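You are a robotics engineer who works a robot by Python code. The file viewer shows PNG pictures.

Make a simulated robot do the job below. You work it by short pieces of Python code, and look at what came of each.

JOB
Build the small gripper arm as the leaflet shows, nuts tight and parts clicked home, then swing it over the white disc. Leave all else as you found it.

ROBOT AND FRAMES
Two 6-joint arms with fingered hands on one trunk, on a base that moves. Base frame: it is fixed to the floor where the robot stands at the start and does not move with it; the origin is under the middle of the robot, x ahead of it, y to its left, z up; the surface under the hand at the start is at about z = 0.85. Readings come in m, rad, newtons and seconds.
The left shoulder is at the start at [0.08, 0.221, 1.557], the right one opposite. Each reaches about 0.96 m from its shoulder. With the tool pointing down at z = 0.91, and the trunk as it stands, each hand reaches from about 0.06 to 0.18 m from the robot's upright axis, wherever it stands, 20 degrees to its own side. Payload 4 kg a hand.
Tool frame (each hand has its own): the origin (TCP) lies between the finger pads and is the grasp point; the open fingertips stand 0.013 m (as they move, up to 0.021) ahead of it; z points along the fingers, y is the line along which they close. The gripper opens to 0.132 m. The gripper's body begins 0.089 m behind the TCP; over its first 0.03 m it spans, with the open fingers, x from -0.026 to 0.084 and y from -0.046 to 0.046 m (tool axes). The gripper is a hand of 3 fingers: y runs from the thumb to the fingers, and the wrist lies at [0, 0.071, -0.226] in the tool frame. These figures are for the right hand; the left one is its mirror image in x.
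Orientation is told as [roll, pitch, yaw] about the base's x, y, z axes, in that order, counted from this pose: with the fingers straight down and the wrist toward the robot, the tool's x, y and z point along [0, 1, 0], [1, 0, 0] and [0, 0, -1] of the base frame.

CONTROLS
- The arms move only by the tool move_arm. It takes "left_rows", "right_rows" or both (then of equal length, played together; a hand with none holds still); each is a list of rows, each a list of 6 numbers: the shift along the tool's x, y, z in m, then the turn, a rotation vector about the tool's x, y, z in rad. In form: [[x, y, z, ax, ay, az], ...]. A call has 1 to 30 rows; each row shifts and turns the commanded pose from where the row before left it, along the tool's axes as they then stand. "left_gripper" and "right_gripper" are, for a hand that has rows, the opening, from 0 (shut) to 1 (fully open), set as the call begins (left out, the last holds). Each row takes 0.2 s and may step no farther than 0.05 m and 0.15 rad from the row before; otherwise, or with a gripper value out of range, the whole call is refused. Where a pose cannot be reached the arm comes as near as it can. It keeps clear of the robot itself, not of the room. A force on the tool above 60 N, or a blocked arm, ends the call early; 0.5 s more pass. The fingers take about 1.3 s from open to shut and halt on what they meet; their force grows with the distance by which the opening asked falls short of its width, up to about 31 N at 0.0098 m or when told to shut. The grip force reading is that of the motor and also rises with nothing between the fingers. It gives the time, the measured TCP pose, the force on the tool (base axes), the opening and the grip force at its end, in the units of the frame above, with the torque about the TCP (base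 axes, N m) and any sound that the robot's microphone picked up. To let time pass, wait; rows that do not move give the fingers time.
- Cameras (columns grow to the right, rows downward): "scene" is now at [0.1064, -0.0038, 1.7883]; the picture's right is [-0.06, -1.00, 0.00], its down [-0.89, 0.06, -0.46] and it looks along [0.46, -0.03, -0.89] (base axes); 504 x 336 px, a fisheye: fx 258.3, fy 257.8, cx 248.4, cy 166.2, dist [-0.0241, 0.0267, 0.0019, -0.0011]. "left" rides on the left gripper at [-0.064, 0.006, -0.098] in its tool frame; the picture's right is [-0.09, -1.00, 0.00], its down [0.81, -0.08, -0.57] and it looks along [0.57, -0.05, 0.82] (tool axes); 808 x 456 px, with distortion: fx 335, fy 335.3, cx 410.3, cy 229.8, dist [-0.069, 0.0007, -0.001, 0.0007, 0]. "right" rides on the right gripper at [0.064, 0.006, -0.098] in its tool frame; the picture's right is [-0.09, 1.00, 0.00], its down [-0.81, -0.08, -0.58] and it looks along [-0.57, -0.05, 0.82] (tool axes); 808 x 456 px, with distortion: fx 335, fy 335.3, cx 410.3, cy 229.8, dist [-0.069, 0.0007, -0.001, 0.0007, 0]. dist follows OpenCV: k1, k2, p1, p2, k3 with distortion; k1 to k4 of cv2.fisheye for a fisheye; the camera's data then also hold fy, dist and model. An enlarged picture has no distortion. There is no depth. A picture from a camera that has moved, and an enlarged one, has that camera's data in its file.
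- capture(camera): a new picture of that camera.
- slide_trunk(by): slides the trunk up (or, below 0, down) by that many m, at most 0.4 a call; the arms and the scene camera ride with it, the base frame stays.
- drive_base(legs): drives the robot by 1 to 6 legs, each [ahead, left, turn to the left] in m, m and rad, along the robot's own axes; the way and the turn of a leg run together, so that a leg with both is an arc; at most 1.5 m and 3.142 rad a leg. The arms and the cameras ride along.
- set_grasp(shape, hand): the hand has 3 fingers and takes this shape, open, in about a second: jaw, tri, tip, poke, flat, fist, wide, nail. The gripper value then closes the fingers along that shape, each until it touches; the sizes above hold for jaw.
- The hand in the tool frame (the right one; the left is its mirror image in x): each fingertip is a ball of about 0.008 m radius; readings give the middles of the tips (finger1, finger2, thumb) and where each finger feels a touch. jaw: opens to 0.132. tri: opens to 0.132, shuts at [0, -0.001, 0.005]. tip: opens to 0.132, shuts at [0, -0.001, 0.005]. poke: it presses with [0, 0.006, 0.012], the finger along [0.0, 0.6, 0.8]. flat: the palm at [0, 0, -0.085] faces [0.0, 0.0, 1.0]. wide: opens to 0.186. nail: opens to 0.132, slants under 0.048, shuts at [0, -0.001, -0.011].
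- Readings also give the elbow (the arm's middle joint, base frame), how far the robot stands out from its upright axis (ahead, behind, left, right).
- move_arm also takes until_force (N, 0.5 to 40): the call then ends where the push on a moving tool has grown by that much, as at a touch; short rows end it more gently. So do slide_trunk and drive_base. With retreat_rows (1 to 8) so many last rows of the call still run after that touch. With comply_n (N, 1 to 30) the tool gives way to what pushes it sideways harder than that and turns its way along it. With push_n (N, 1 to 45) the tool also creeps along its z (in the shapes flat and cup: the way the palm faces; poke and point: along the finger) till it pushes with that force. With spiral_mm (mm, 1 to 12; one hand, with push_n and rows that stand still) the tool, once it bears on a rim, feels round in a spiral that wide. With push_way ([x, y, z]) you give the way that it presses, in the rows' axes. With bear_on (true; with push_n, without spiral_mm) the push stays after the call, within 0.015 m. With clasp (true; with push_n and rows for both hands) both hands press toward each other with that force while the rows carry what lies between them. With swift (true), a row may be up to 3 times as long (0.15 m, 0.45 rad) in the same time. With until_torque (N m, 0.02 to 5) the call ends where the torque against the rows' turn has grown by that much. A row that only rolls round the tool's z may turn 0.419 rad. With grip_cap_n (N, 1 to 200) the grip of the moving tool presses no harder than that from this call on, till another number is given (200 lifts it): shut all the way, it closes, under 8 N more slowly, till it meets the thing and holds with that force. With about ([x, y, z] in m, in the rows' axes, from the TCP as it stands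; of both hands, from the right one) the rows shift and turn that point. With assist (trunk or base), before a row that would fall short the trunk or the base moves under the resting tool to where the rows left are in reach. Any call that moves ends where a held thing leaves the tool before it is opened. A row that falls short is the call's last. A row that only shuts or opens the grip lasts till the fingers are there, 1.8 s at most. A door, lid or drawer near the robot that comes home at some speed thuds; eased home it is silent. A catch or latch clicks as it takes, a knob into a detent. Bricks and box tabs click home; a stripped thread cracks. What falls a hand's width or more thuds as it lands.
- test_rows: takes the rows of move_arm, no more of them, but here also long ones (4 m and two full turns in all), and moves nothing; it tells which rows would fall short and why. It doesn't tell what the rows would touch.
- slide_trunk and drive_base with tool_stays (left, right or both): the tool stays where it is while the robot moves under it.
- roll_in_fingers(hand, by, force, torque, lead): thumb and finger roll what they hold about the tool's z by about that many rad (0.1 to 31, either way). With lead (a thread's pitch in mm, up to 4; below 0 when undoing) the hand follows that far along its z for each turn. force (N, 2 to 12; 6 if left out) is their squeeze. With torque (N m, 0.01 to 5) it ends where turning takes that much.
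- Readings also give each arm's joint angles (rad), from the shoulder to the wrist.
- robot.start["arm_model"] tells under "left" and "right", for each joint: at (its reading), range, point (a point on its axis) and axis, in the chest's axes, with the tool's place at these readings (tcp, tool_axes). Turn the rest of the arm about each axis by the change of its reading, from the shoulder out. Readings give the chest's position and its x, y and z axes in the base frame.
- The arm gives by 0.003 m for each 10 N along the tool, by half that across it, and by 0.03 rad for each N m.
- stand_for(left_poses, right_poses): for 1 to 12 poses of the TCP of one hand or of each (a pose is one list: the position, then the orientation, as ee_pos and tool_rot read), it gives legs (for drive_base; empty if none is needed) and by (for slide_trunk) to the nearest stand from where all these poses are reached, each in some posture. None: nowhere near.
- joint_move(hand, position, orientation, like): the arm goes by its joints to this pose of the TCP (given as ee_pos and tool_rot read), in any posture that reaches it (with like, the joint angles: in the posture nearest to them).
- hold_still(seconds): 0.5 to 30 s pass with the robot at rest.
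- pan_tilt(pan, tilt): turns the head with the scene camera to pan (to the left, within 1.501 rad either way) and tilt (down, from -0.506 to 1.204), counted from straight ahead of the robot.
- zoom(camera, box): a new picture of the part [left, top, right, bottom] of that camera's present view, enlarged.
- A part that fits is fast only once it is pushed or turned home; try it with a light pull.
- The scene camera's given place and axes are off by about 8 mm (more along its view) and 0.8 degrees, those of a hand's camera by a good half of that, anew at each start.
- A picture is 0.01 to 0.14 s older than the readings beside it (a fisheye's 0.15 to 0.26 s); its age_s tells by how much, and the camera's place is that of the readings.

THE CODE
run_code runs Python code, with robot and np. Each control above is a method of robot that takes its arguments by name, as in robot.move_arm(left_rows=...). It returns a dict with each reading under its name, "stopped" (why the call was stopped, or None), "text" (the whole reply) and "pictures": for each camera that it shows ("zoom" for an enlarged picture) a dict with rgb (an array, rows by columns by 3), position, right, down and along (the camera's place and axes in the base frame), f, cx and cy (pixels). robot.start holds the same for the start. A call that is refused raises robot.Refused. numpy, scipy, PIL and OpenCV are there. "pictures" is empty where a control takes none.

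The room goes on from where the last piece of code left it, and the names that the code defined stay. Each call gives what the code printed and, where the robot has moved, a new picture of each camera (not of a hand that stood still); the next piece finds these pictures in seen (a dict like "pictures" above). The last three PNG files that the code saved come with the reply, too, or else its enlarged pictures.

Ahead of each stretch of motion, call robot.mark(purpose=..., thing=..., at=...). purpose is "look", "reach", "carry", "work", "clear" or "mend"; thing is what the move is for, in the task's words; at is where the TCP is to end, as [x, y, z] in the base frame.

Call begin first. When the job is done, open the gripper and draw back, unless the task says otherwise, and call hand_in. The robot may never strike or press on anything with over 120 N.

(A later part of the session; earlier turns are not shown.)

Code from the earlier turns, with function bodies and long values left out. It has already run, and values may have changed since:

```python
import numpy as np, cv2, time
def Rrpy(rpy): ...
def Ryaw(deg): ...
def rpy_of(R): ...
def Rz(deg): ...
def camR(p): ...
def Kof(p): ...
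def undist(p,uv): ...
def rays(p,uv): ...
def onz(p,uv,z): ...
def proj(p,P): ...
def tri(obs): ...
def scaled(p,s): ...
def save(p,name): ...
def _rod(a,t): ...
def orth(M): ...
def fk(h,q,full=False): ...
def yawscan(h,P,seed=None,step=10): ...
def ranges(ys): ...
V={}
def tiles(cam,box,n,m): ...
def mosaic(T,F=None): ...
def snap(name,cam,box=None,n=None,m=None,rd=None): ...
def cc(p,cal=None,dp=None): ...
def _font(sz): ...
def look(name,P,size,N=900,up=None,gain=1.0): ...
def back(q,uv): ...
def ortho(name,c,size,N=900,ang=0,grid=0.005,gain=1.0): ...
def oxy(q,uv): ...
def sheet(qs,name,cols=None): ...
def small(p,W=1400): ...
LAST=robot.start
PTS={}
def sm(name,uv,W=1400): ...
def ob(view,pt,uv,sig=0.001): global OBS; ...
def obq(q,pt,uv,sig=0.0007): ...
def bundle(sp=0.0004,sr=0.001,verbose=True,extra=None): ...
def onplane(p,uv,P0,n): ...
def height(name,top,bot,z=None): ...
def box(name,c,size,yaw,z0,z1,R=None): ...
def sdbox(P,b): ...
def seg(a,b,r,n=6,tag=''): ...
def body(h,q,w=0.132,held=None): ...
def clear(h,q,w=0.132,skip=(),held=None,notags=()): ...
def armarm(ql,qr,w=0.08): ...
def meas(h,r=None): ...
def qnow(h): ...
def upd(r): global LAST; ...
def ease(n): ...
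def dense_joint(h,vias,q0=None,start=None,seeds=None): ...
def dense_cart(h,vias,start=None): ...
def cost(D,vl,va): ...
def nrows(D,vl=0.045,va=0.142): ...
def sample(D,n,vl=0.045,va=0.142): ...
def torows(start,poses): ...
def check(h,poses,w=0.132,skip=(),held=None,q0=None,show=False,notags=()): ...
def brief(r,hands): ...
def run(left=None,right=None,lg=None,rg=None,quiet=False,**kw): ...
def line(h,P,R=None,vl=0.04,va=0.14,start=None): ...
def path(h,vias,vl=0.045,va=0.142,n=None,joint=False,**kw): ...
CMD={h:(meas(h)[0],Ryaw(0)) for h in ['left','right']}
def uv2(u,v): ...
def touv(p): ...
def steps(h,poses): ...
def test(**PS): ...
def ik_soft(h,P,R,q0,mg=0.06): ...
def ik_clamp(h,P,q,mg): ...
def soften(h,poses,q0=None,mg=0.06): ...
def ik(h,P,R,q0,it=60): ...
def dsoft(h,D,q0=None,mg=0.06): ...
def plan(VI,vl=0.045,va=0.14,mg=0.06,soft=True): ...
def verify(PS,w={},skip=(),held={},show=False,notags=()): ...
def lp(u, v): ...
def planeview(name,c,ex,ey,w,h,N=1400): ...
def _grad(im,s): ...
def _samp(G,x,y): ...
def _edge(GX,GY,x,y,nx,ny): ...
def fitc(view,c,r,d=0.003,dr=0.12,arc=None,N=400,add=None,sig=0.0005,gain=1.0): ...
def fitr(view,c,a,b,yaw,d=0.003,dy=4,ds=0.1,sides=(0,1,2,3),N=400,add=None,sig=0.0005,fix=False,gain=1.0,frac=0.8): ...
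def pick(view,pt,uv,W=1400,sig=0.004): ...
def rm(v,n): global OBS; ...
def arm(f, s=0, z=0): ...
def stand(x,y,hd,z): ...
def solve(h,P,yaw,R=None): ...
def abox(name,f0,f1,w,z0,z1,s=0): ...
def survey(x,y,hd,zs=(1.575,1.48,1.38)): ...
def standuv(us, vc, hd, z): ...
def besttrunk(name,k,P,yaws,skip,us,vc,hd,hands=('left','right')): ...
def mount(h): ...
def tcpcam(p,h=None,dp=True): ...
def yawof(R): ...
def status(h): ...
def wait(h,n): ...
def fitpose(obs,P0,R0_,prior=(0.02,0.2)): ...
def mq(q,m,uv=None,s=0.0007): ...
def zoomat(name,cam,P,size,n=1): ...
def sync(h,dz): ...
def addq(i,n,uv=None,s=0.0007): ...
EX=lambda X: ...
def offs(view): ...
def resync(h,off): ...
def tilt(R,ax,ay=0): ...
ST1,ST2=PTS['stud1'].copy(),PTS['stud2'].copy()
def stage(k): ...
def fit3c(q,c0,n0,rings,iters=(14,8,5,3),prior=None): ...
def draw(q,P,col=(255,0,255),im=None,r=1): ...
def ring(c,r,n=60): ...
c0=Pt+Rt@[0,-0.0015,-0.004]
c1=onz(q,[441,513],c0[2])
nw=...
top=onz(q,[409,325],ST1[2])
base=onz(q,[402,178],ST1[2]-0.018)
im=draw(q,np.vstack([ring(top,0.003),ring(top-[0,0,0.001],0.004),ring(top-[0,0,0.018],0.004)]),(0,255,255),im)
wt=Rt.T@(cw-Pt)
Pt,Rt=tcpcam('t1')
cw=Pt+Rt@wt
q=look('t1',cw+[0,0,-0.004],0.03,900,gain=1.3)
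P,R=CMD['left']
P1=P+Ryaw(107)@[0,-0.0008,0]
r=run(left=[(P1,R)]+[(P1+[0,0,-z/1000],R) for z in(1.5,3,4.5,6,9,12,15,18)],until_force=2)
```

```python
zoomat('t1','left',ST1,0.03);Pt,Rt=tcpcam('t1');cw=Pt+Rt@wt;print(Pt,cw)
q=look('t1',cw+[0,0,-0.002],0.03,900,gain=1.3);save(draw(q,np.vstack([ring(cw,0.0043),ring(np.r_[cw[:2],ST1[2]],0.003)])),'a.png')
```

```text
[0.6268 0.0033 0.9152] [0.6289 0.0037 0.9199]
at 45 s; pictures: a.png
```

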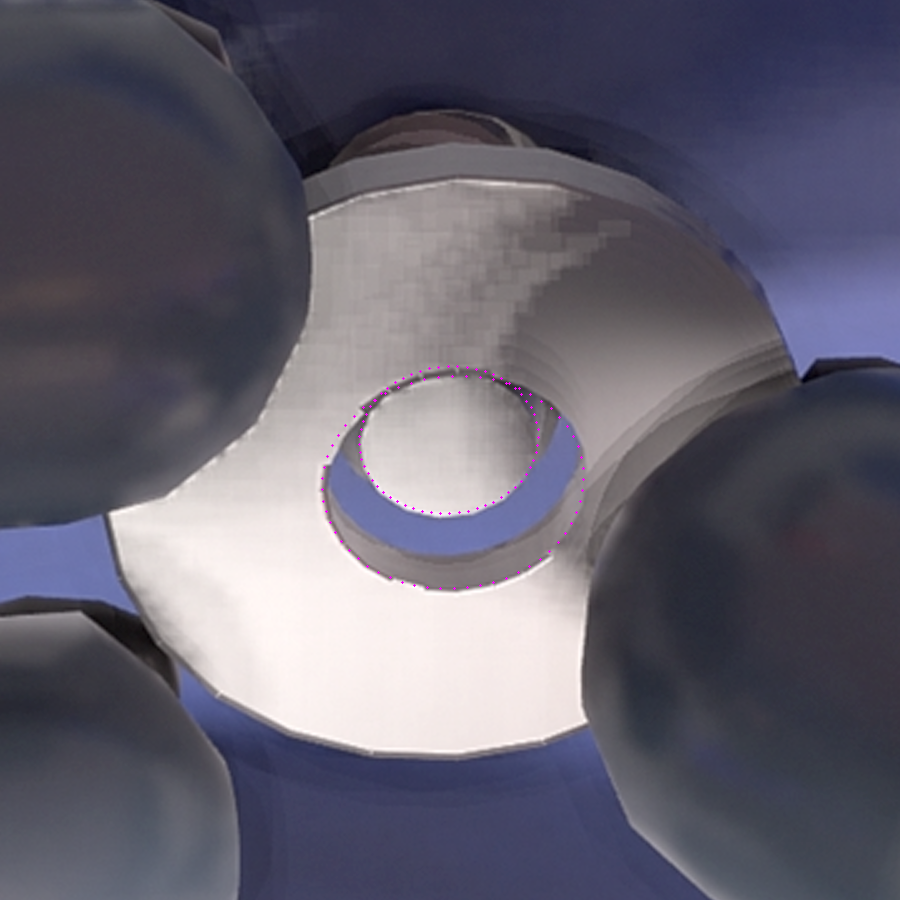

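```python
P,R=CMD['left'];P1=P+Ryaw(107)@[-0.0004,0,0]
r=run(left=[(P1,R)]+[(P1+[0,0,-z/1000],R) for z in(1,2,3,4.5,7,10,13,16.5)],until_force=3)
if r['stopped']: sync('left',0.0006)
status('left')
zoomat('t1','left',ST1,0.03);Pt,Rt=tcpcam('t1');cw=Pt+Rt@wt;print(Pt,cw)
q=look('t1',cw+[0,0,-0.002],0.04,900,gain=1.3);save(draw(q,np.vstack([ring(cw,0.0043),ring(np.r_[cw[:2],ST1[2]],0.003)])),'a.png')
```

```text
t=47.5 stopped: None {'left_touch': [[-0.0073, 0.0079, -0.0027], [0.0072, 0.0081, -0.0045], [0.0002, -0.0118, -0.0037]], "left joints allow a turn about the tool's z of": [0.349, -0.698]}
  left [0.628  0.0035 0.8993] [  0.17   2.18 107.03] err mm [-4.3  0.8  1.2] F [-1.1, 0.9, -0.2] M [0.0, 0.01, 0.02] w 0.011 grip 5.3 q [-0.26  0.54  0.76  0.75 -1.    1.81] chest z 1.5582
left cam tcp [0.6281 0.0047 0.9001] [  0.15   2.09 106.92] | read [0.628  0.0035 0.8993] [  0.17   2.18 107.03] | cmd [0.6323 0.0027 0.8981] [  0.   2. 107.] | cam-cmd [-4.2  2.   2.1] read-cmd [-4.3  0.8  1.2]
[0.6281 0.0047 0.9001] [0.6302 0.0051 0.9049]
at 47 s; pictures: scene, left, a.png
```

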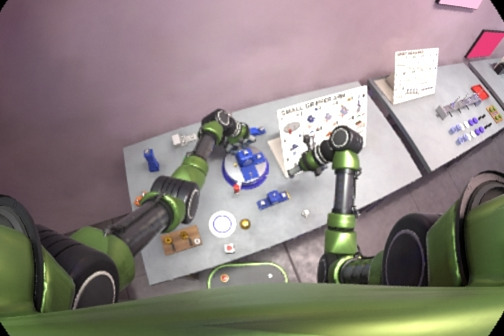

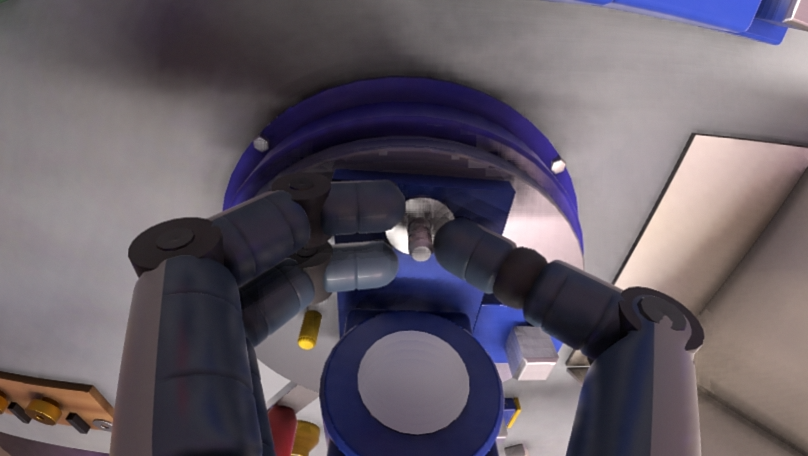

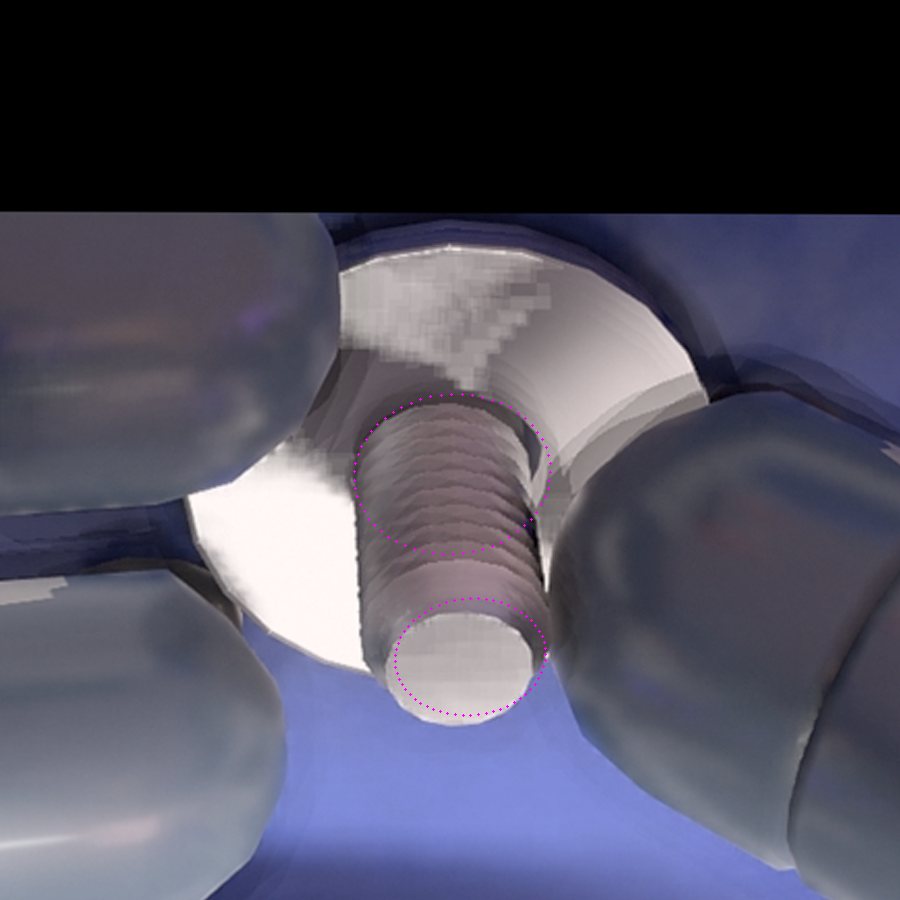

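```python
robot.mark(purpose='clear',thing='first washer',at=[0.628,0.004,0.96])
r=run(left=wait('left',1),lg=0.024/0.132)
zoomat('t1','left',ST1,0.06);save(small(V['t1'],900),'a.png')
W2=PTS['w2'].copy()
for dz in(0,0.03):
    stand(0.001,0,0,1.556+dz)
    for y in(10,15,20):
        print(dz,y,[round(float(solve(h,np.r_[W2[:2],z],y,tilt(Ryaw(y),3))[1]),2) for h in('left','right') for z in(0.854,0.87)])
upd(LAST)
sheet([ortho('l1',np.r_[W2[:2],0.857],0.09,800,ang=17),ortho('s3',np.r_[W2[:2],0.864],0.09,800,ang=17)],'b.png')
```

```text
t=49.1 stopped: None {'left_mean force': [0.13, -0.18, 0.73], 'left_touch': [[-0.012, 0.0206, -0.0038], None, [-0.0022, -0.0187, -0.0016]], 'right_mean force': [-0.12, 0.09, 0.04], "left joints allow a turn about the tool's z of": [0.349, -0.698]}
  left [0.6278 0.0035 0.8995] [  0.17   2.18 106.97] err mm [-4.5  0.8  1.4] F [0.4, 0.2, 2.5] M [-0.04, -0.02, -0.04] w 0.0243 grip 0.1 q [-0.26  0.54  0.76  0.74 -1.    1.81] chest z 1.5583
0 10 [-0.08, -0.13, 0.26, 0.2]
0 15 [-0.07, -0.11, 0.24, 0.17]
0 20 [-0.05, -0.09, 0.22, 0.15]
0.03 10 [0.01, -0.04, 0.05, 0.24]
0.03 15 [0.02, -0.03, -0.05, 0.19]
0.03 20 [0.04, -0.01, -9.0, 0.14]
at 49 s; pictures: scene, left, a.png, b.png
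```

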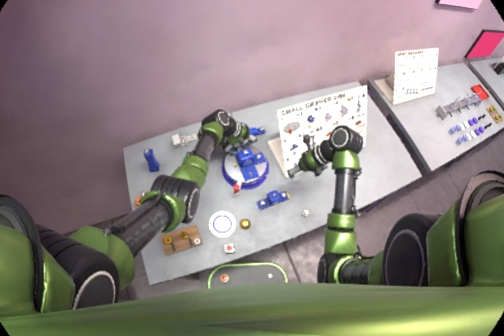

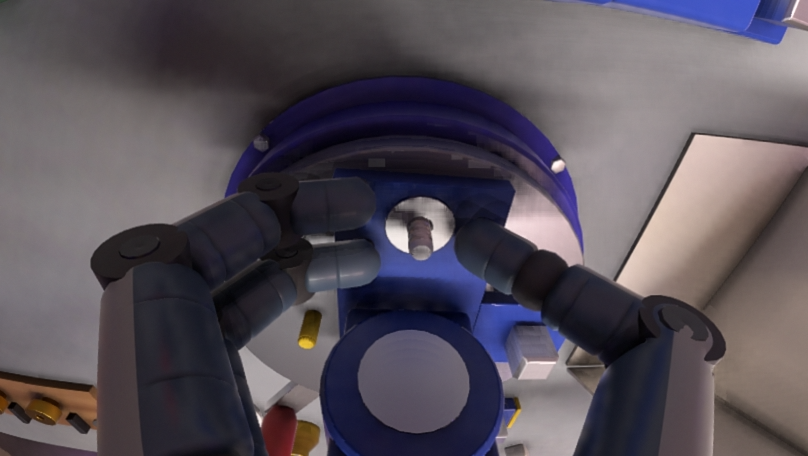

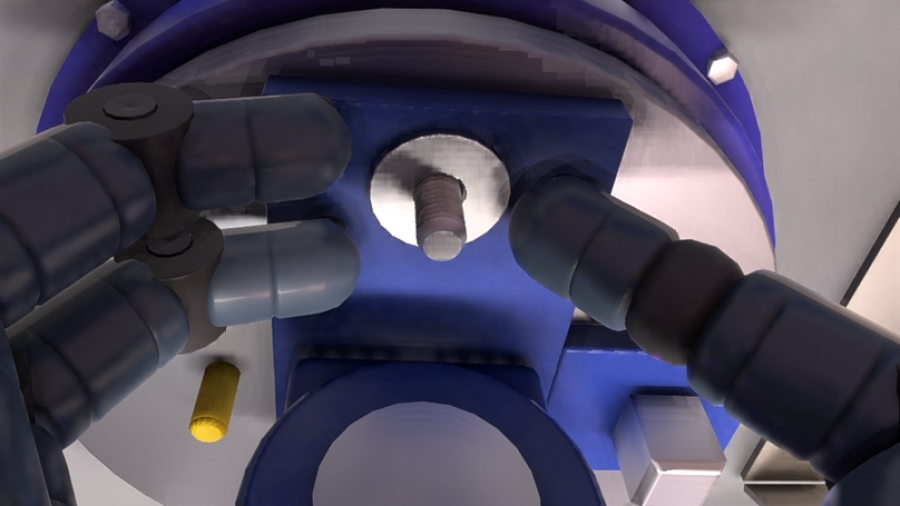

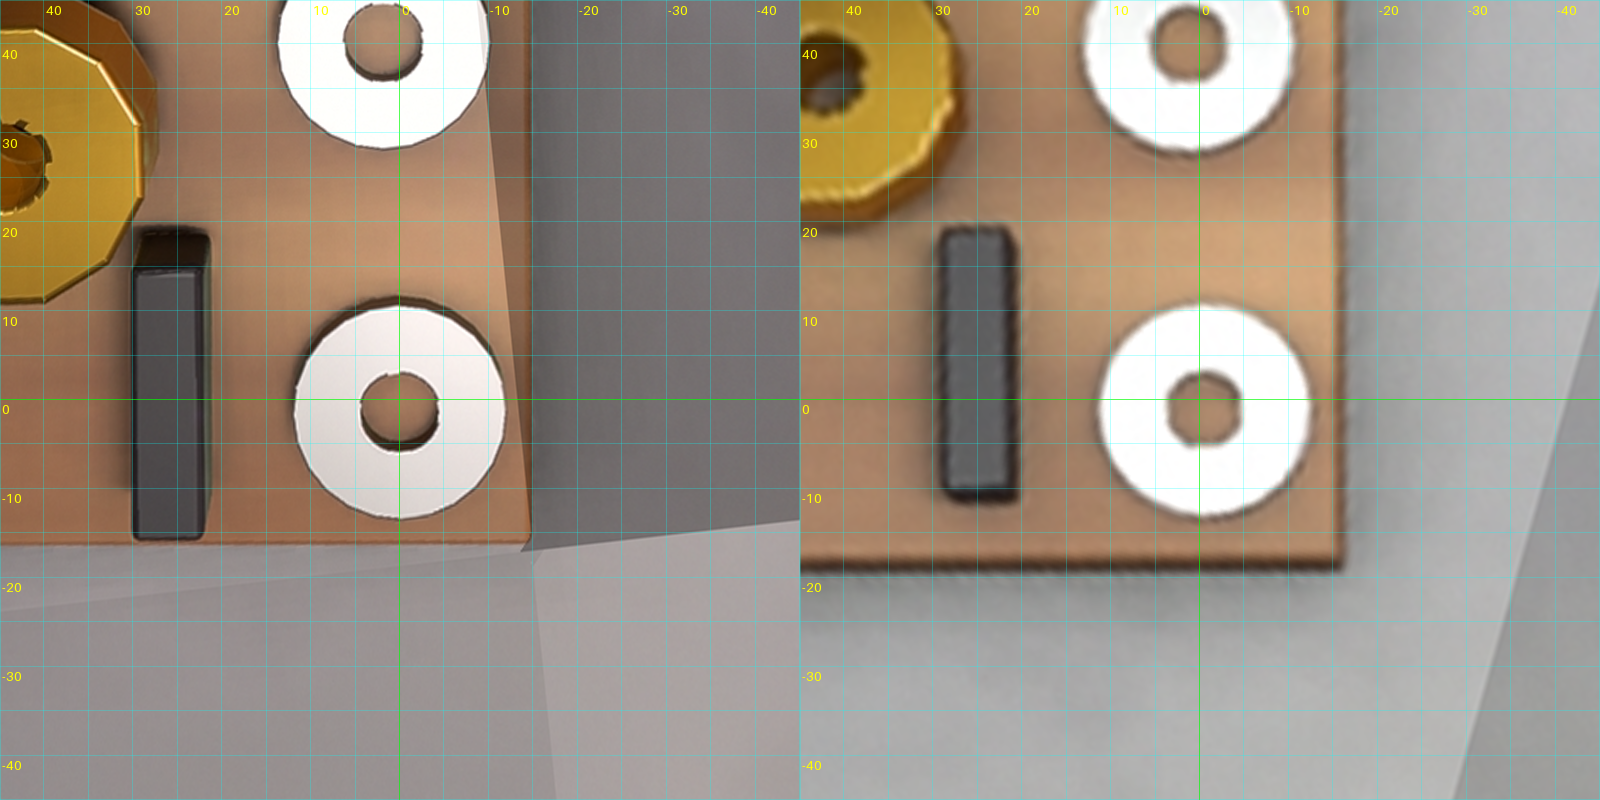

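```python
r=robot.set_grasp(shape='nail',hand='right');upd(r)
box('bar2',W2[:2]+(Rz(17)@[0.004,0.025,0])[:2],(0.031,0.008),17,0.85,0.865)
offR=np.array([-0.002,0.002,0.0005])
Rw=tilt(Ryaw(13.5),3.0);tgtR=np.r_[W2[:2],0.878]+Ryaw(13.5)@[0,0.005,0]
P,R=CMD['left']
Dl=dense_cart('left',[(P+[0,0,0.035],R),([0.60,0.085,0.985],Ryaw(107)),([0.47,0.25,0.99],Ryaw(107)),([0.35,0.385,0.975],Ryaw(107))])
Dr=dsoft('right',dense_cart('right',[([0.36,-0.08,0.985],Ryaw(-55)),([0.29,0.11,0.935],Ryaw(-10)),(tgtR-offR,Rw)]))
pl=sample(Dl,nrows(Dl));pr=sample(Dr,nrows(Dr));print(len(pl),len(pr))
k=6;n=max(len(pl),len(pr)+k)
PS={'left':pl+[pl[-1]]*(n-len(pl)),'right':[CMD['right']]*k+pr+[pr[-1]]*(n-len(pr)-k)}
verify(PS,w={'left':0.03,'right':0.04},skip=['turntable','studs','table'])
```

```text
15 15
left 21 rows; joint margin 0.02, largest joint step 0.21 bad [] clearance (0.0142, 'm_sh', 'finger', 0) end q [ 0.75 -0.1   1.84  0.68 -1.98  1.32]
right 21 rows; joint margin 0.06, largest joint step 0.20 bad [] clearance (0.0113, 'nut2', 'tip', 20) end q [-0.98  0.43  0.85  0.5  -1.84  0.74]
arm to arm 0.0858 [(np.float64(0.0428), np.float64(0.0166)), (np.float64(0.0441), np.float64(0.1391))]
every row is in reach
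at 50 s; pictures: scene, right
```

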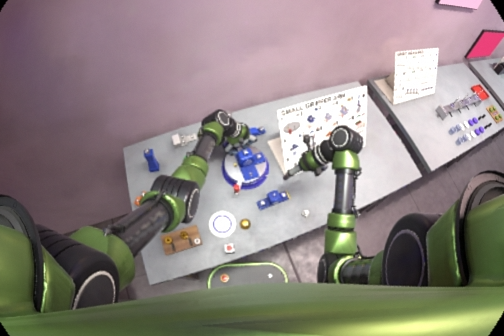

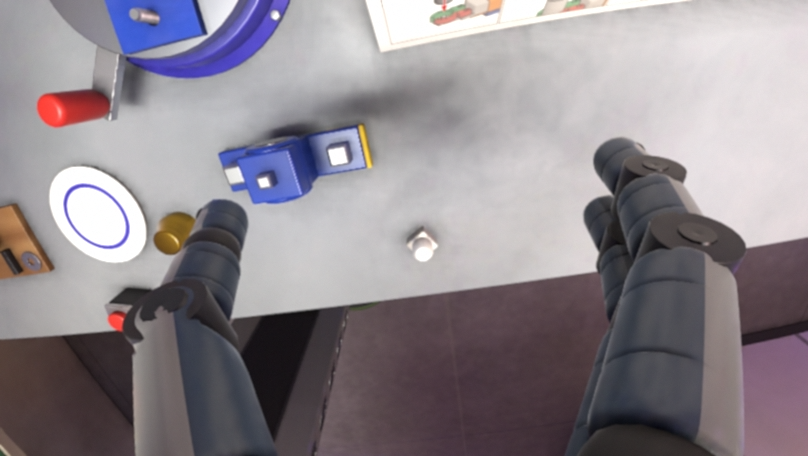

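```python
Dl=dense_cart('left',[(P+[0,0,0.04],R),([0.60,0.085,0.985],Ryaw(107)),([0.47,0.25,0.99],Ryaw(112)),([0.35,0.385,0.955],Ryaw(122))])
pl=sample(Dl,nrows(Dl)+1);n=max(len(pl),len(pr)+k)+2
PS={'left':pl+[pl[-1]]*(n-len(pl)),'right':[CMD['right']]*k+pr+[pr[-1]]*(n-len(pr)-k)}
verify(PS,w={'left':0.03,'right':0.04},skip=['turntable','studs','table','m_sh'])
robot.mark(purpose='reach',thing='second washer (step 3)',at=[float(W2[0]),float(W2[1]),0.856])
r=run(left=PS['left'],right=PS['right'],rg=0.024/0.132);print(r['right_fingertips']);status('right')
snap('r6','right',box=[220,80,620,400],n=2,m=3);q=fitc('r6',W2,0.0117,d=0.004);Pt,Rt=tcpcam('r6');print(q['c'],q['r'],'washer in tool',Rt.T@(q['c']-Pt),Pt)
save(small(V['r6'],1100),'a.png')
```

```text
left 23 rows; joint margin 0.22, largest joint step 0.19 bad [] clearance (0.0218, 'm_shp', 'palm', 0) end q [ 0.76 -0.15  1.83  0.7  -1.78  1.48]
right 23 rows; joint margin 0.06, largest joint step 0.20 bad [] clearance (0.0113, 'nut2', 'tip', 20) end q [-0.98  0.43  0.85  0.5  -1.84  0.74]
arm to arm 0.0881 [(np.float64(0.0401), np.float64(0.0412)), (np.float64(0.0441), np.float64(0.1391))]
every row is in reach
t=55.6 stopped: None {'left_mean force': [0.19, 0.14, 0.14], 'right_mean force': [-0.27, 0.04, -0.06], "left joints allow a turn about the tool's z of": [0.349, -1.396], "right joints allow a turn about the tool's z of": [2.094, -3.84]}
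  left [0.3467 0.3851 0.9559] [  0.11   0.   121.7 ] err mm [-3.3  0.1  0.9] F [-0.2, -0.9, 0.4] M [-0.01, -0.01, 0.02] w 0.0243 grip 0.1 q [ 0.78 -0.17  1.85  0.7  -1.8   1.48] chest z 1.5574
  right [0.2756 0.181  0.8791] [ 0.34  3.38 13.58] err mm [-3.  -0.   1.6] F [-0.2, -0.8, 1.2] M [0.01, -0.02, 0.05] w 0.0235 grip 0.0 q [-0.99  0.4   0.91  0.52 -1.87  0.76] chest z 1.5574
[[0.0111, 0.0204, -0.0108], [-0.0118, 0.0193, -0.0106], [0.0002, -0.0206, -0.0118]]
right cam tcp [0.2754 0.1815 0.8793] [ 0.27  3.35 13.7 ] | read [0.2756 0.181  0.8791] [ 0.34  3.38 13.58] | cmd [0.2786 0.181  0.8775] [ 0.   3.  13.5] | cam-cmd [-3.1  0.5  1.8] read-cmd [-3.  -0.   1.6]
[0.2713 0.1809 0.8592] 0.011896646545639756 washer in tool [ 0.0003 -0.003   0.0204] [0.2754 0.1815 0.8793]
at 56 s; pictures: scene, right, left, a.png
```

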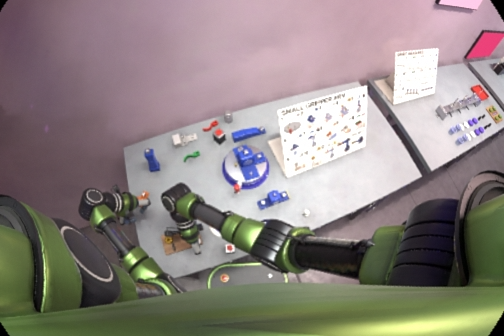

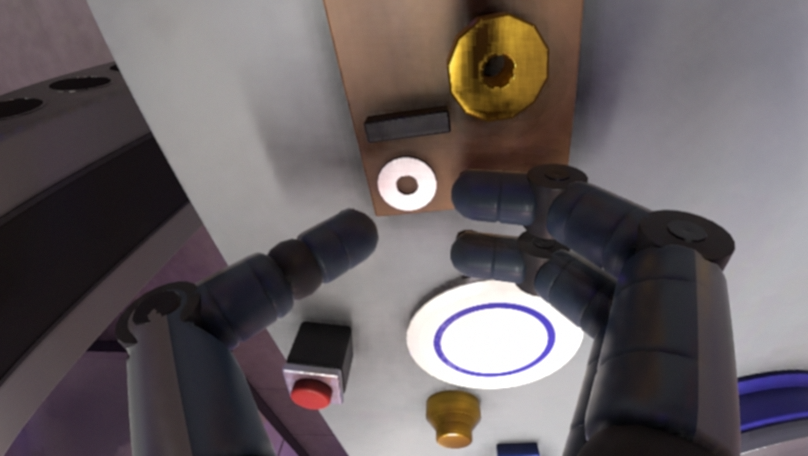

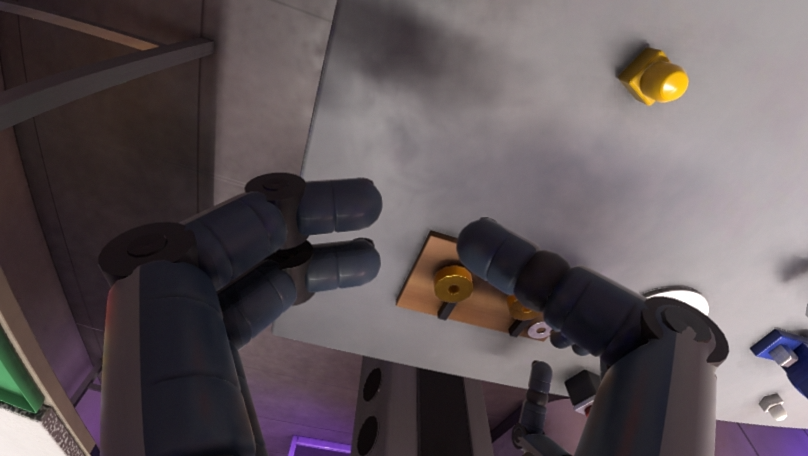

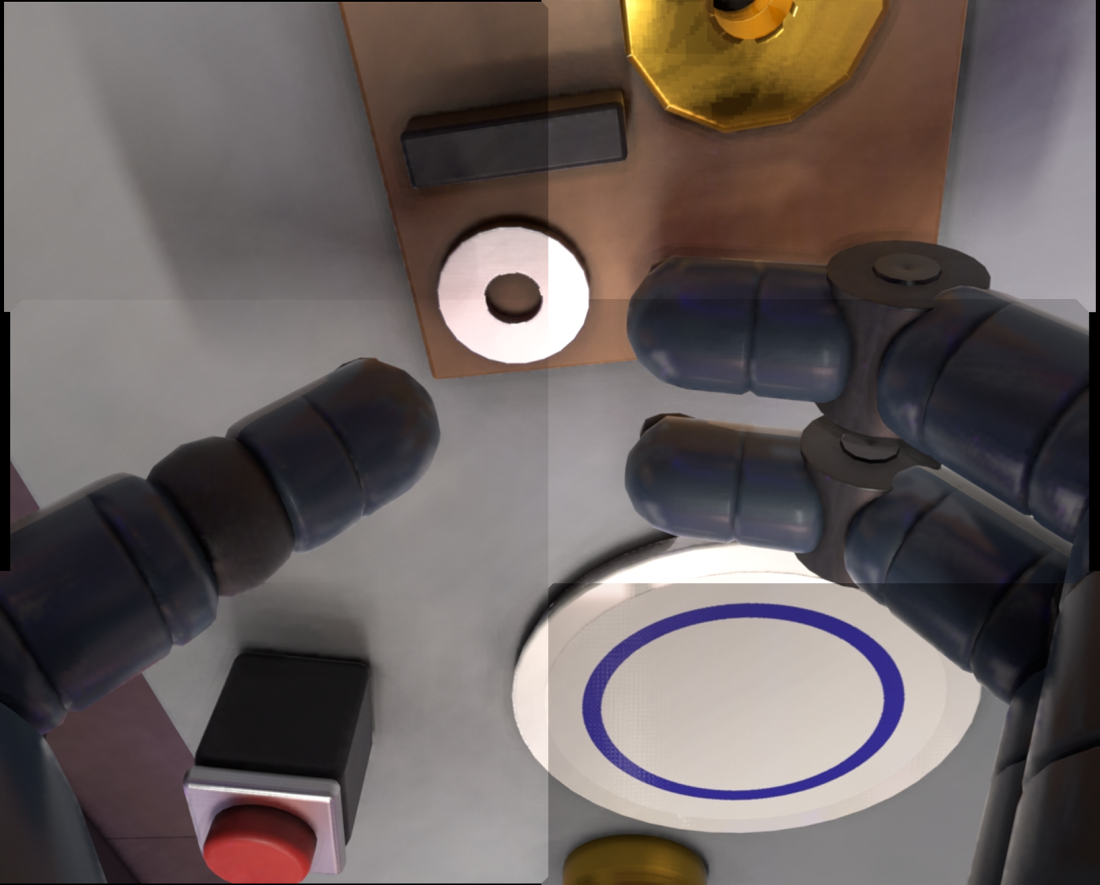

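```python
P,R=CMD['right'];P1=P+Ryaw(13.5)@[0.0002,0.0004,0]+[0,0,-0.0195]
r=run(right=line('right',P1,vl=0.01),quiet=True)
r=run(right=wait('right',7),push_n=4);status('right');print(r['right_fingertips'])
zoomat('t1','right',W2,0.07);q=fitc('t1',W2,0.0117,d=0.003);Pt,Rt=tcpcam('t1');print(q['c'],'washer in tool',Rt.T@(q['c']-Pt),Pt)
save(small(V['t1'],1100),'a.png')
```

```text
t=58.3 stopped: None {'left_mean force': [0.1, 0.08, -0.15], 'right_mean force': [0.19, -0.22, 2.18], 'right_touch': [[0.0108, 0.0195, -0.0026], [-0.0112, 0.0193, -0.0027], None], "right joints allow a turn about the tool's z of": [2.094, -3.84]}
  right [0.2744 0.182  0.8557] [ 0.23  3.27 13.75] err mm [-4.5  0.7 -2.3] F [0.9, -0.3, 3.3] M [0.03, -0.04, -0.04] w 0.0236 grip 0.0 q [-0.99  0.45  0.76  0.5  -1.78  0.71] chest z 1.5574
right cam tcp [0.2761 0.1817 0.8545] [ 0.19  3.28 13.74] | read [0.2744 0.182  0.8557] [ 0.23  3.27 13.75] | cmd [0.2789 0.1813 0.858 ] [-0.   3.  13.5] | cam-cmd [-2.7  0.4 -3.5] read-cmd [-4.5  0.7 -2.3]
[[0.0111, 0.0204, -0.0108], [-0.0118, 0.0193, -0.0106], [0.0002, -0.0206, -0.0118]]
[0.272  0.1813 0.8592] washer in tool [ 0.0006 -0.0044 -0.0044] [0.2761 0.1817 0.8545]
at 58 s; pictures: scene, right, a.png
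```

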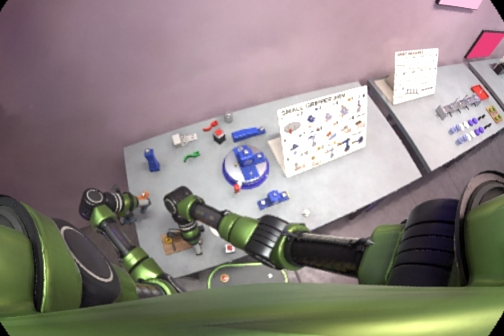

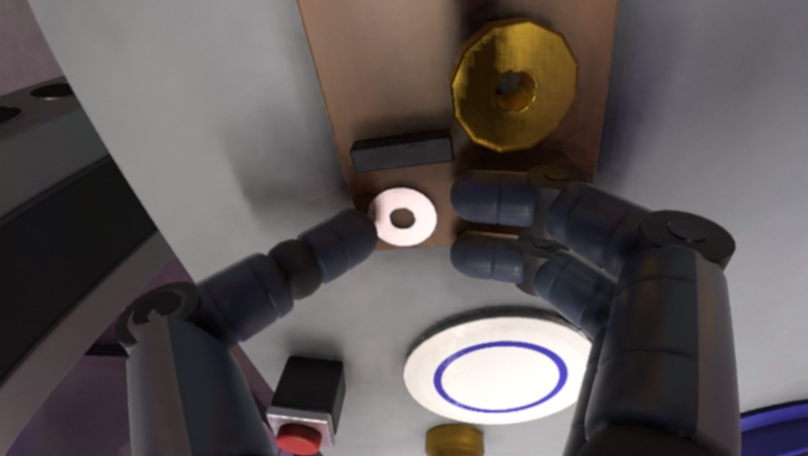

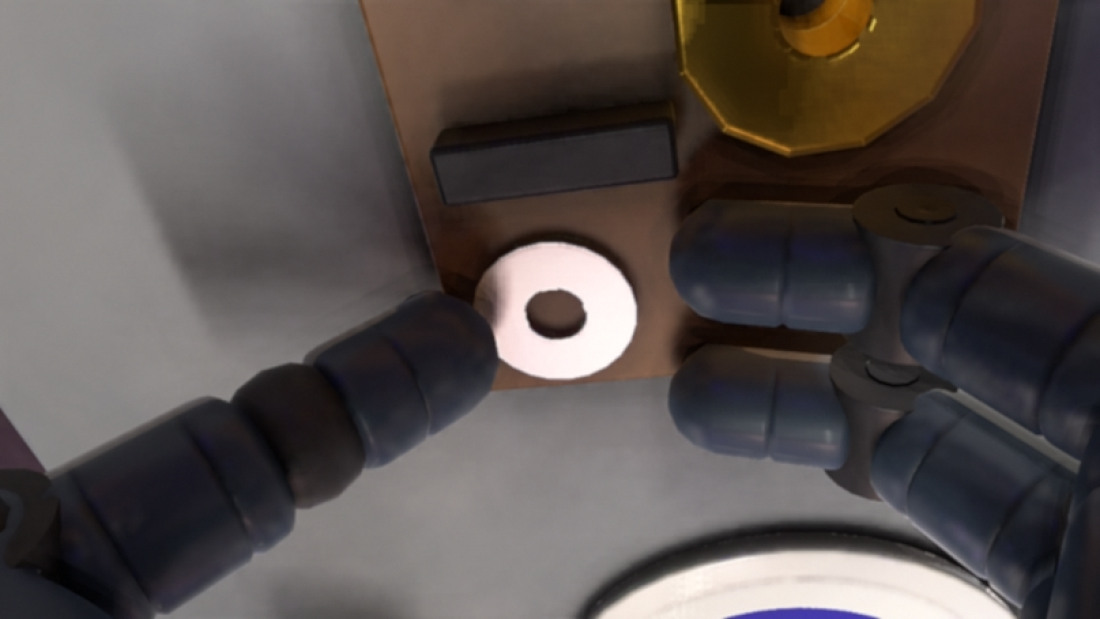

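```python
r=run(right=wait('right',6),rg=0.0,grip_cap_n=5,push_n=4)
status('right');print(r['right_fingertips'])
zoomat('t1','right',W2,0.07);save(small(V['t1'],1100),'a.png')
```

```text
t=59.9 stopped: None {'left_mean force': [0.05, 0.18, -0.11], 'right_mean force': [0.37, -0.01, 3.88], 'right_touch': [[0.0082, 0.01, -0.0024], [-0.0081, 0.0104, -0.0036], [-0.0011, -0.013, -0.0031]], "right joints allow a turn about the tool's z of": [2.094, -3.84]}
  right [0.2752 0.1822 0.8546] [ 0.34  3.27 13.75] err mm [-3.7  0.9 -3.4] F [0.9, 0.5, 2.7] M [0.0, -0.06, -0.03] w 0.0122 grip 5.0 q [-0.99  0.45  0.76  0.5  -1.78  0.71] chest z 1.5574
right cam tcp [0.2764 0.1822 0.8544] [ 0.22  3.31 13.76] | read [0.2752 0.1822 0.8546] [ 0.34  3.27 13.75] | cmd [0.2789 0.1813 0.858 ] [-0.   3.  13.5] | cam-cmd [-2.5  0.9 -3.6] read-cmd [-3.7  0.9 -3.4]
[[0.0118, 0.0143, -0.0117], [-0.0113, 0.0144, -0.0109], [0.0001, -0.015, -0.0119]]
at 60 s; pictures: scene, right, a.png
```

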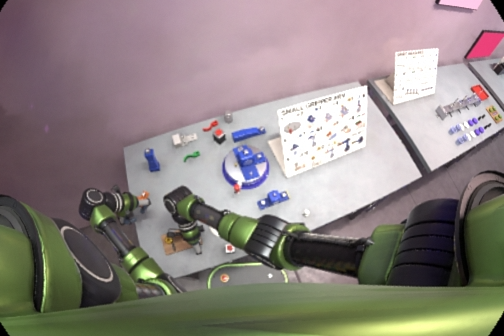

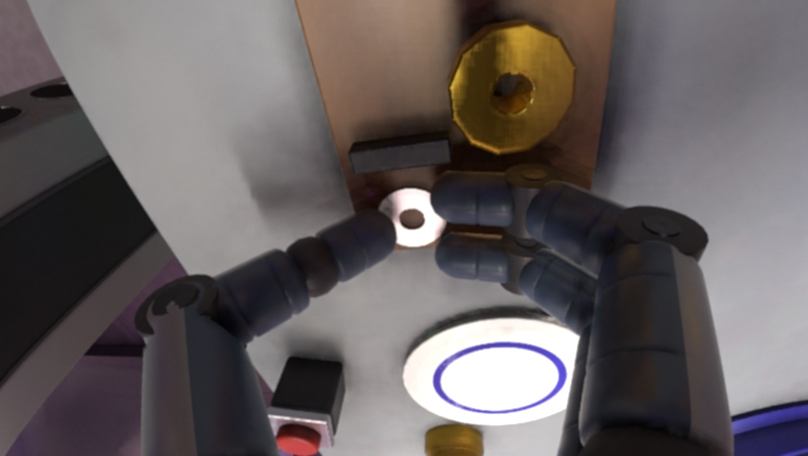

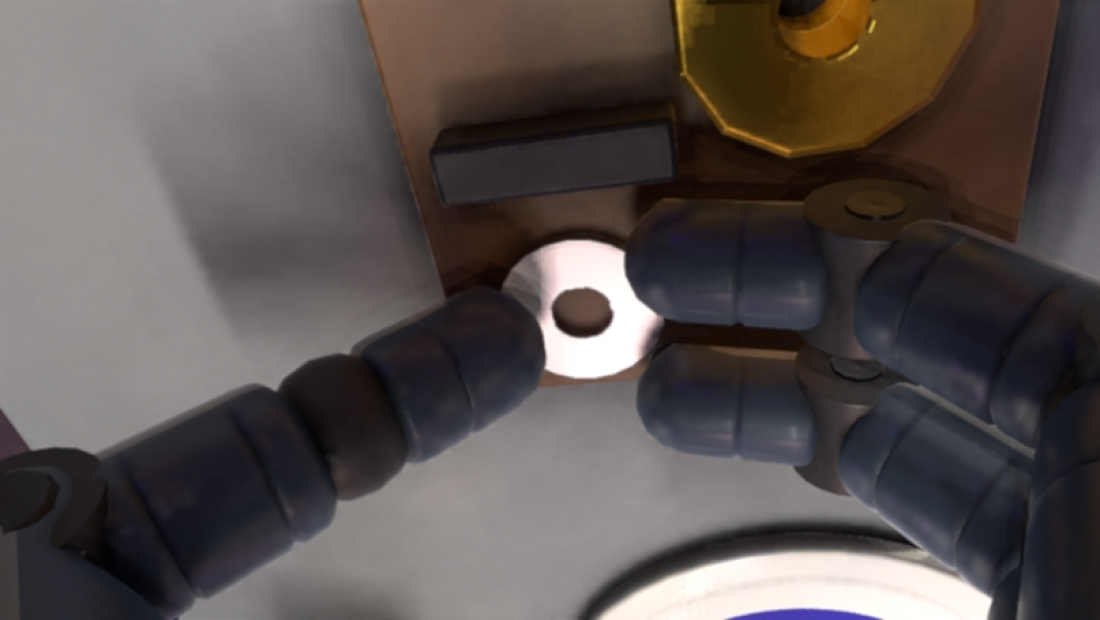

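```python
offR=np.array([-0.0028,0.0008,0.0016]);sync('right',0.0006)
robot.mark(purpose='carry',thing='second washer onto the near stud (step 3)',at=[float(ST2[0]),float(ST2[1]),0.905])
P,R=CMD['right']
r=run(right=[(P+[0,0,0.006],R),(P+[0,0,0.014],R),(P+[0,0,0.024],R)]);status('right')
if not r['stopped']:
    resync('right',offR)
    Rp=tilt(Ryaw(-95),1.0)
    PS=plan({'right':[([0.31,0.14,0.93],tilt(Ryaw(-8),3)),([0.42,0.035,0.99],tilt(Ryaw(-65),2)),([0.505,-0.029,0.975],Rp),(np.r_[ST2[:2],0.93]-offR,Rp)]},vl=0.035,va=0.11,mg=0.03)
    verify(PS,w={'right':0.04},skip=['nut2','bar2','table'],show=True)
```

```text
t=61.0 stopped: None {'right_touch': [[0.0063, 0.008, -0.0036], [-0.007, 0.0096, -0.0034], [-0.0008, -0.0134, -0.0037]], "right joints allow a turn about the tool's z of": [2.094, -3.84]}
  right [0.2747 0.1814 0.8793] [ 0.34  3.38 13.64] err mm [-4.2  0.1  1.5] F [-1.1, -0.2, 0.0] M [-0.02, -0.06, 0.0] w 0.012 grip 4.1 q [-0.99  0.4   0.9   0.52 -1.87  0.76] chest z 1.5574
right cam tcp [0.2753 0.1815 0.8778] [ 0.25  3.47 13.7 ] | read [0.2747 0.1814 0.8793] [ 0.34  3.38 13.64] | cmd [0.2789 0.1813 0.8778] [-0.   3.  13.5] | cam-cmd [-3.6  0.2  0. ] read-cmd [-4.2  0.1  1.5]
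0 [0.2797 0.1784 0.8797] [-0.  3. 12.] [-0.97  0.4   0.9   0.51 -1.86  0.76] True 0.15 (0.0765, 'nut1', 'tip')
1 [0.2848 0.1715 0.8902] [0. 3. 9.] [-0.95  0.37  0.99  0.54 -1.89  0.83] True 0.12 (0.0773, 'motorB', 'tip')
2 [0.2931 0.1605 0.9062] [-0.  3.  3.] [-0.91  0.32  1.11  0.58 -1.92  0.92] True 0.09 (0.0711, 'motorB', 'tip')
3 [0.3023 0.1491 0.9209] [-0.  3. -3.] [-0.87  0.27  1.22  0.62 -1.93  1.02] True 0.08 (0.0656, 'motorB', 'tip')
4 [0.312  0.1377 0.9319] [-0.  3. -9.] [-0.83  0.24  1.3   0.66 -1.93  1.1 ] True 0.08 (0.0639, 'motorB', 'tip')
5 [0.3222 0.1265 0.9414] [ -0.   3. -15.] [-0.79  0.21  1.36  0.68 -1.92  1.18] True 0.09 (0.0657, 'motorB', 'tip')
6 [0.3326 0.1155 0.9507] [ -0.   3. -21.] [-0.74  0.19  1.42  0.71 -1.9   1.25] True 0.1 (0.0713, 'motorB', 'tip')
7 [0.3433 0.1047 0.9595] [ -0.   3. -27.] [-0.7   0.17  1.48  0.73 -1.89  1.33] True 0.12 (0.0798, 'motorB', 'tip')
8 [0.3543 0.0938 0.9675] [ -0.   3. -33.] [-0.66  0.15  1.52  0.74 -1.86  1.4 ] True 0.14 (0.0791, 'lid', 'tip')
9 [0.3658 0.0829 0.9747] [ -0.   3. -40.] [-0.62  0.13  1.56  0.75 -1.84  1.46] True 0.17 (0.0686, 'handle', 'tip')
10 [0.3778 0.0719 0.9807] [ -0.   2. -46.] [-0.58  0.12  1.6   0.75 -1.81  1.53] True 0.2 (0.0579, 'handle', 'tip')
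11 [0.3903 0.0607 0.9854] [ -0.   2. -52.] [-0.54  0.11  1.62  0.75 -1.78  1.59] True 0.23 (0.0502, 'handle', 'tip')
12 [0.4034 0.0492 0.9886] [ -0.   2. -58.] [-0.5   0.1   1.64  0.75 -1.74  1.64] True 0.26 (0.046, 'handle', 'tip')
13 [0.4171 0.0375 0.9899] [ -0.   2. -64.] [-0.46  0.1   1.65  0.74 -1.7   1.7 ] True 0.3 (0.0429, 'handle', 'tip')
14 [0.4311 0.0254 0.9897] [ -0.   2. -70.] [-0.42  0.1   1.65  0.73 -1.66  1.75] True 0.35 (0.0427, 'handle', 'tip')
15 [0.4451 0.0134 0.9888] [ -0.   2. -76.] [-0.39  0.1   1.65  0.72 -1.61  1.8 ] True 0.4 (0.0441, 'handle', 'tip')
16 [0.4597 0.0011 0.9872] [ -0.   1. -82.] [-0.35  0.1   1.64  0.71 -1.56  1.85] True 0.44 (0.0399, 'handle', 'tip')
17 [ 0.4757 -0.0115  0.9846] [ -0.   1. -88.] [-0.32  0.11  1.63  0.69 -1.51  1.89] True 0.49 (0.0372, 'handle', 'tip')
18 [ 0.4965 -0.0254  0.9789] [ -0.   1. -94.] [-0.28  0.13  1.58  0.67 -1.46  1.93] True 0.55 (0.0347, 'm_sh', 'tip')
19 [ 0.5125 -0.031   0.9548] [  0.   1. -95.] [-0.26  0.17  1.47  0.68 -1.4   1.88] True 0.61 (0.0159, 'm_sh', 'tip')
20 [ 0.5164 -0.0317  0.935 ] [  0.   1. -95.] [-0.26  0.18  1.39  0.69 -1.35  1.84] True 0.66 (0.0091, 'm_sh', 'finger')
21 [ 0.5176 -0.0317  0.9284] [  0.   1. -95.] [-0.26  0.19  1.37  0.69 -1.33  1.82] True 0.67 (0.0059, 'm_sh', 'finger')
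right 22 rows; joint margin 0.08, largest joint step 0.12 bad [] clearance (0.0059, 'm_sh', 'finger', 21) end q [-0.26  0.19  1.37  0.69 -1.33  1.82]
arm to arm 0.0934 [(np.float64(0.0295), np.float64(0.1058))]
every row is in reach
at 61 s; pictures: scene, right
```

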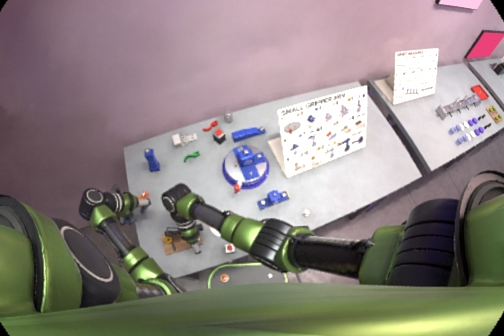

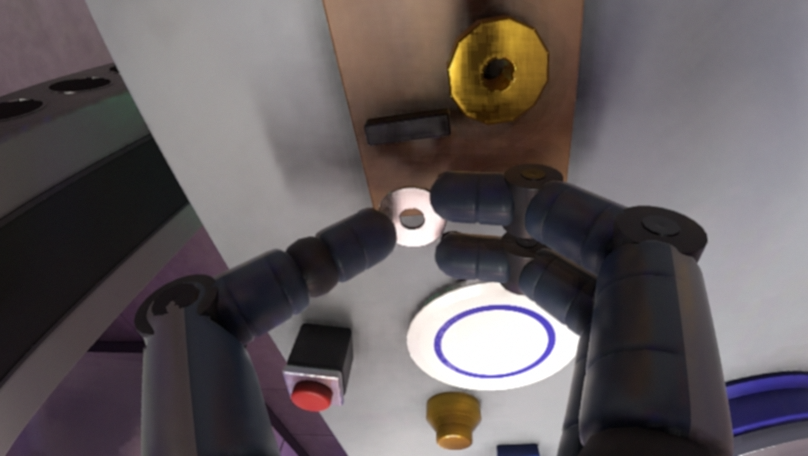

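```python
Rp=tilt(Ryaw(-91),1.0)
PS=plan({'right':[([0.31,0.14,0.93],tilt(Ryaw(-8),3)),([0.42,0.035,0.985],tilt(Ryaw(-65),2)),([0.505,-0.029,0.972],Rp),(np.r_[ST2[:2],0.924]-offR,Rp)]},vl=0.035,va=0.11,mg=0.03)
r=run(right=PS['right']+[PS['right'][-1]]*2);status('right')
zoomat('r7','right',ST2+[0,0,0.004],0.04);zoomat('t2','scene',ST2,0.1);Pt,Rt=tcpcam('r7');c0=Pt+Rt@[0,-0.001,-0.004]
q=look('r7',c0+[0,0,-0.005],0.04,900,gain=1.3);q2=look('t2',c0+[0,0,-0.005],0.07,900)
sheet([draw(q,np.vstack([ring(c0,0.0043),ring(ST2,0.003)])),draw(q2,np.vstack([ring(c0,0.0043),ring(ST2,0.003)]))],'a.png');print(c0)
```

```text
t=66.1 stopped: None {'left_mean force': [-0.27, -0.17, 0.03], 'right_mean force': [-0.1, -0.22, -0.67], 'right_touch': [[0.0067, 0.0083, -0.0039], [-0.0069, 0.009, -0.0032], [-0.001, -0.0136, -0.0017]], "right joints allow a turn about the tool's z of": [1.047, -1.222]}
  right [ 0.5161 -0.0316  0.9241] [ -0.11   1.09 -90.99] err mm [-1.5  0.1  1.7] F [0.2, -0.5, -0.9] M [0.0, 0.03, 0.02] w 0.0118 grip 3.4 q [-0.26  0.18  1.36  0.7  -1.37  1.76] chest z 1.5557
right cam tcp [ 0.5174 -0.0302  0.9229] [  0.01   1.1  -90.93] | read [ 0.5161 -0.0316  0.9241] [ -0.11   1.09 -90.99] | cmd [ 0.5176 -0.0317  0.9224] [  0.   1. -91.] | cam-cmd [-0.2  1.5  0.5] read-cmd [-1.5  0.1  1.7]
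[ 0.5174 -0.0293  0.9269]
at 66 s; pictures: scene, right, a.png
```

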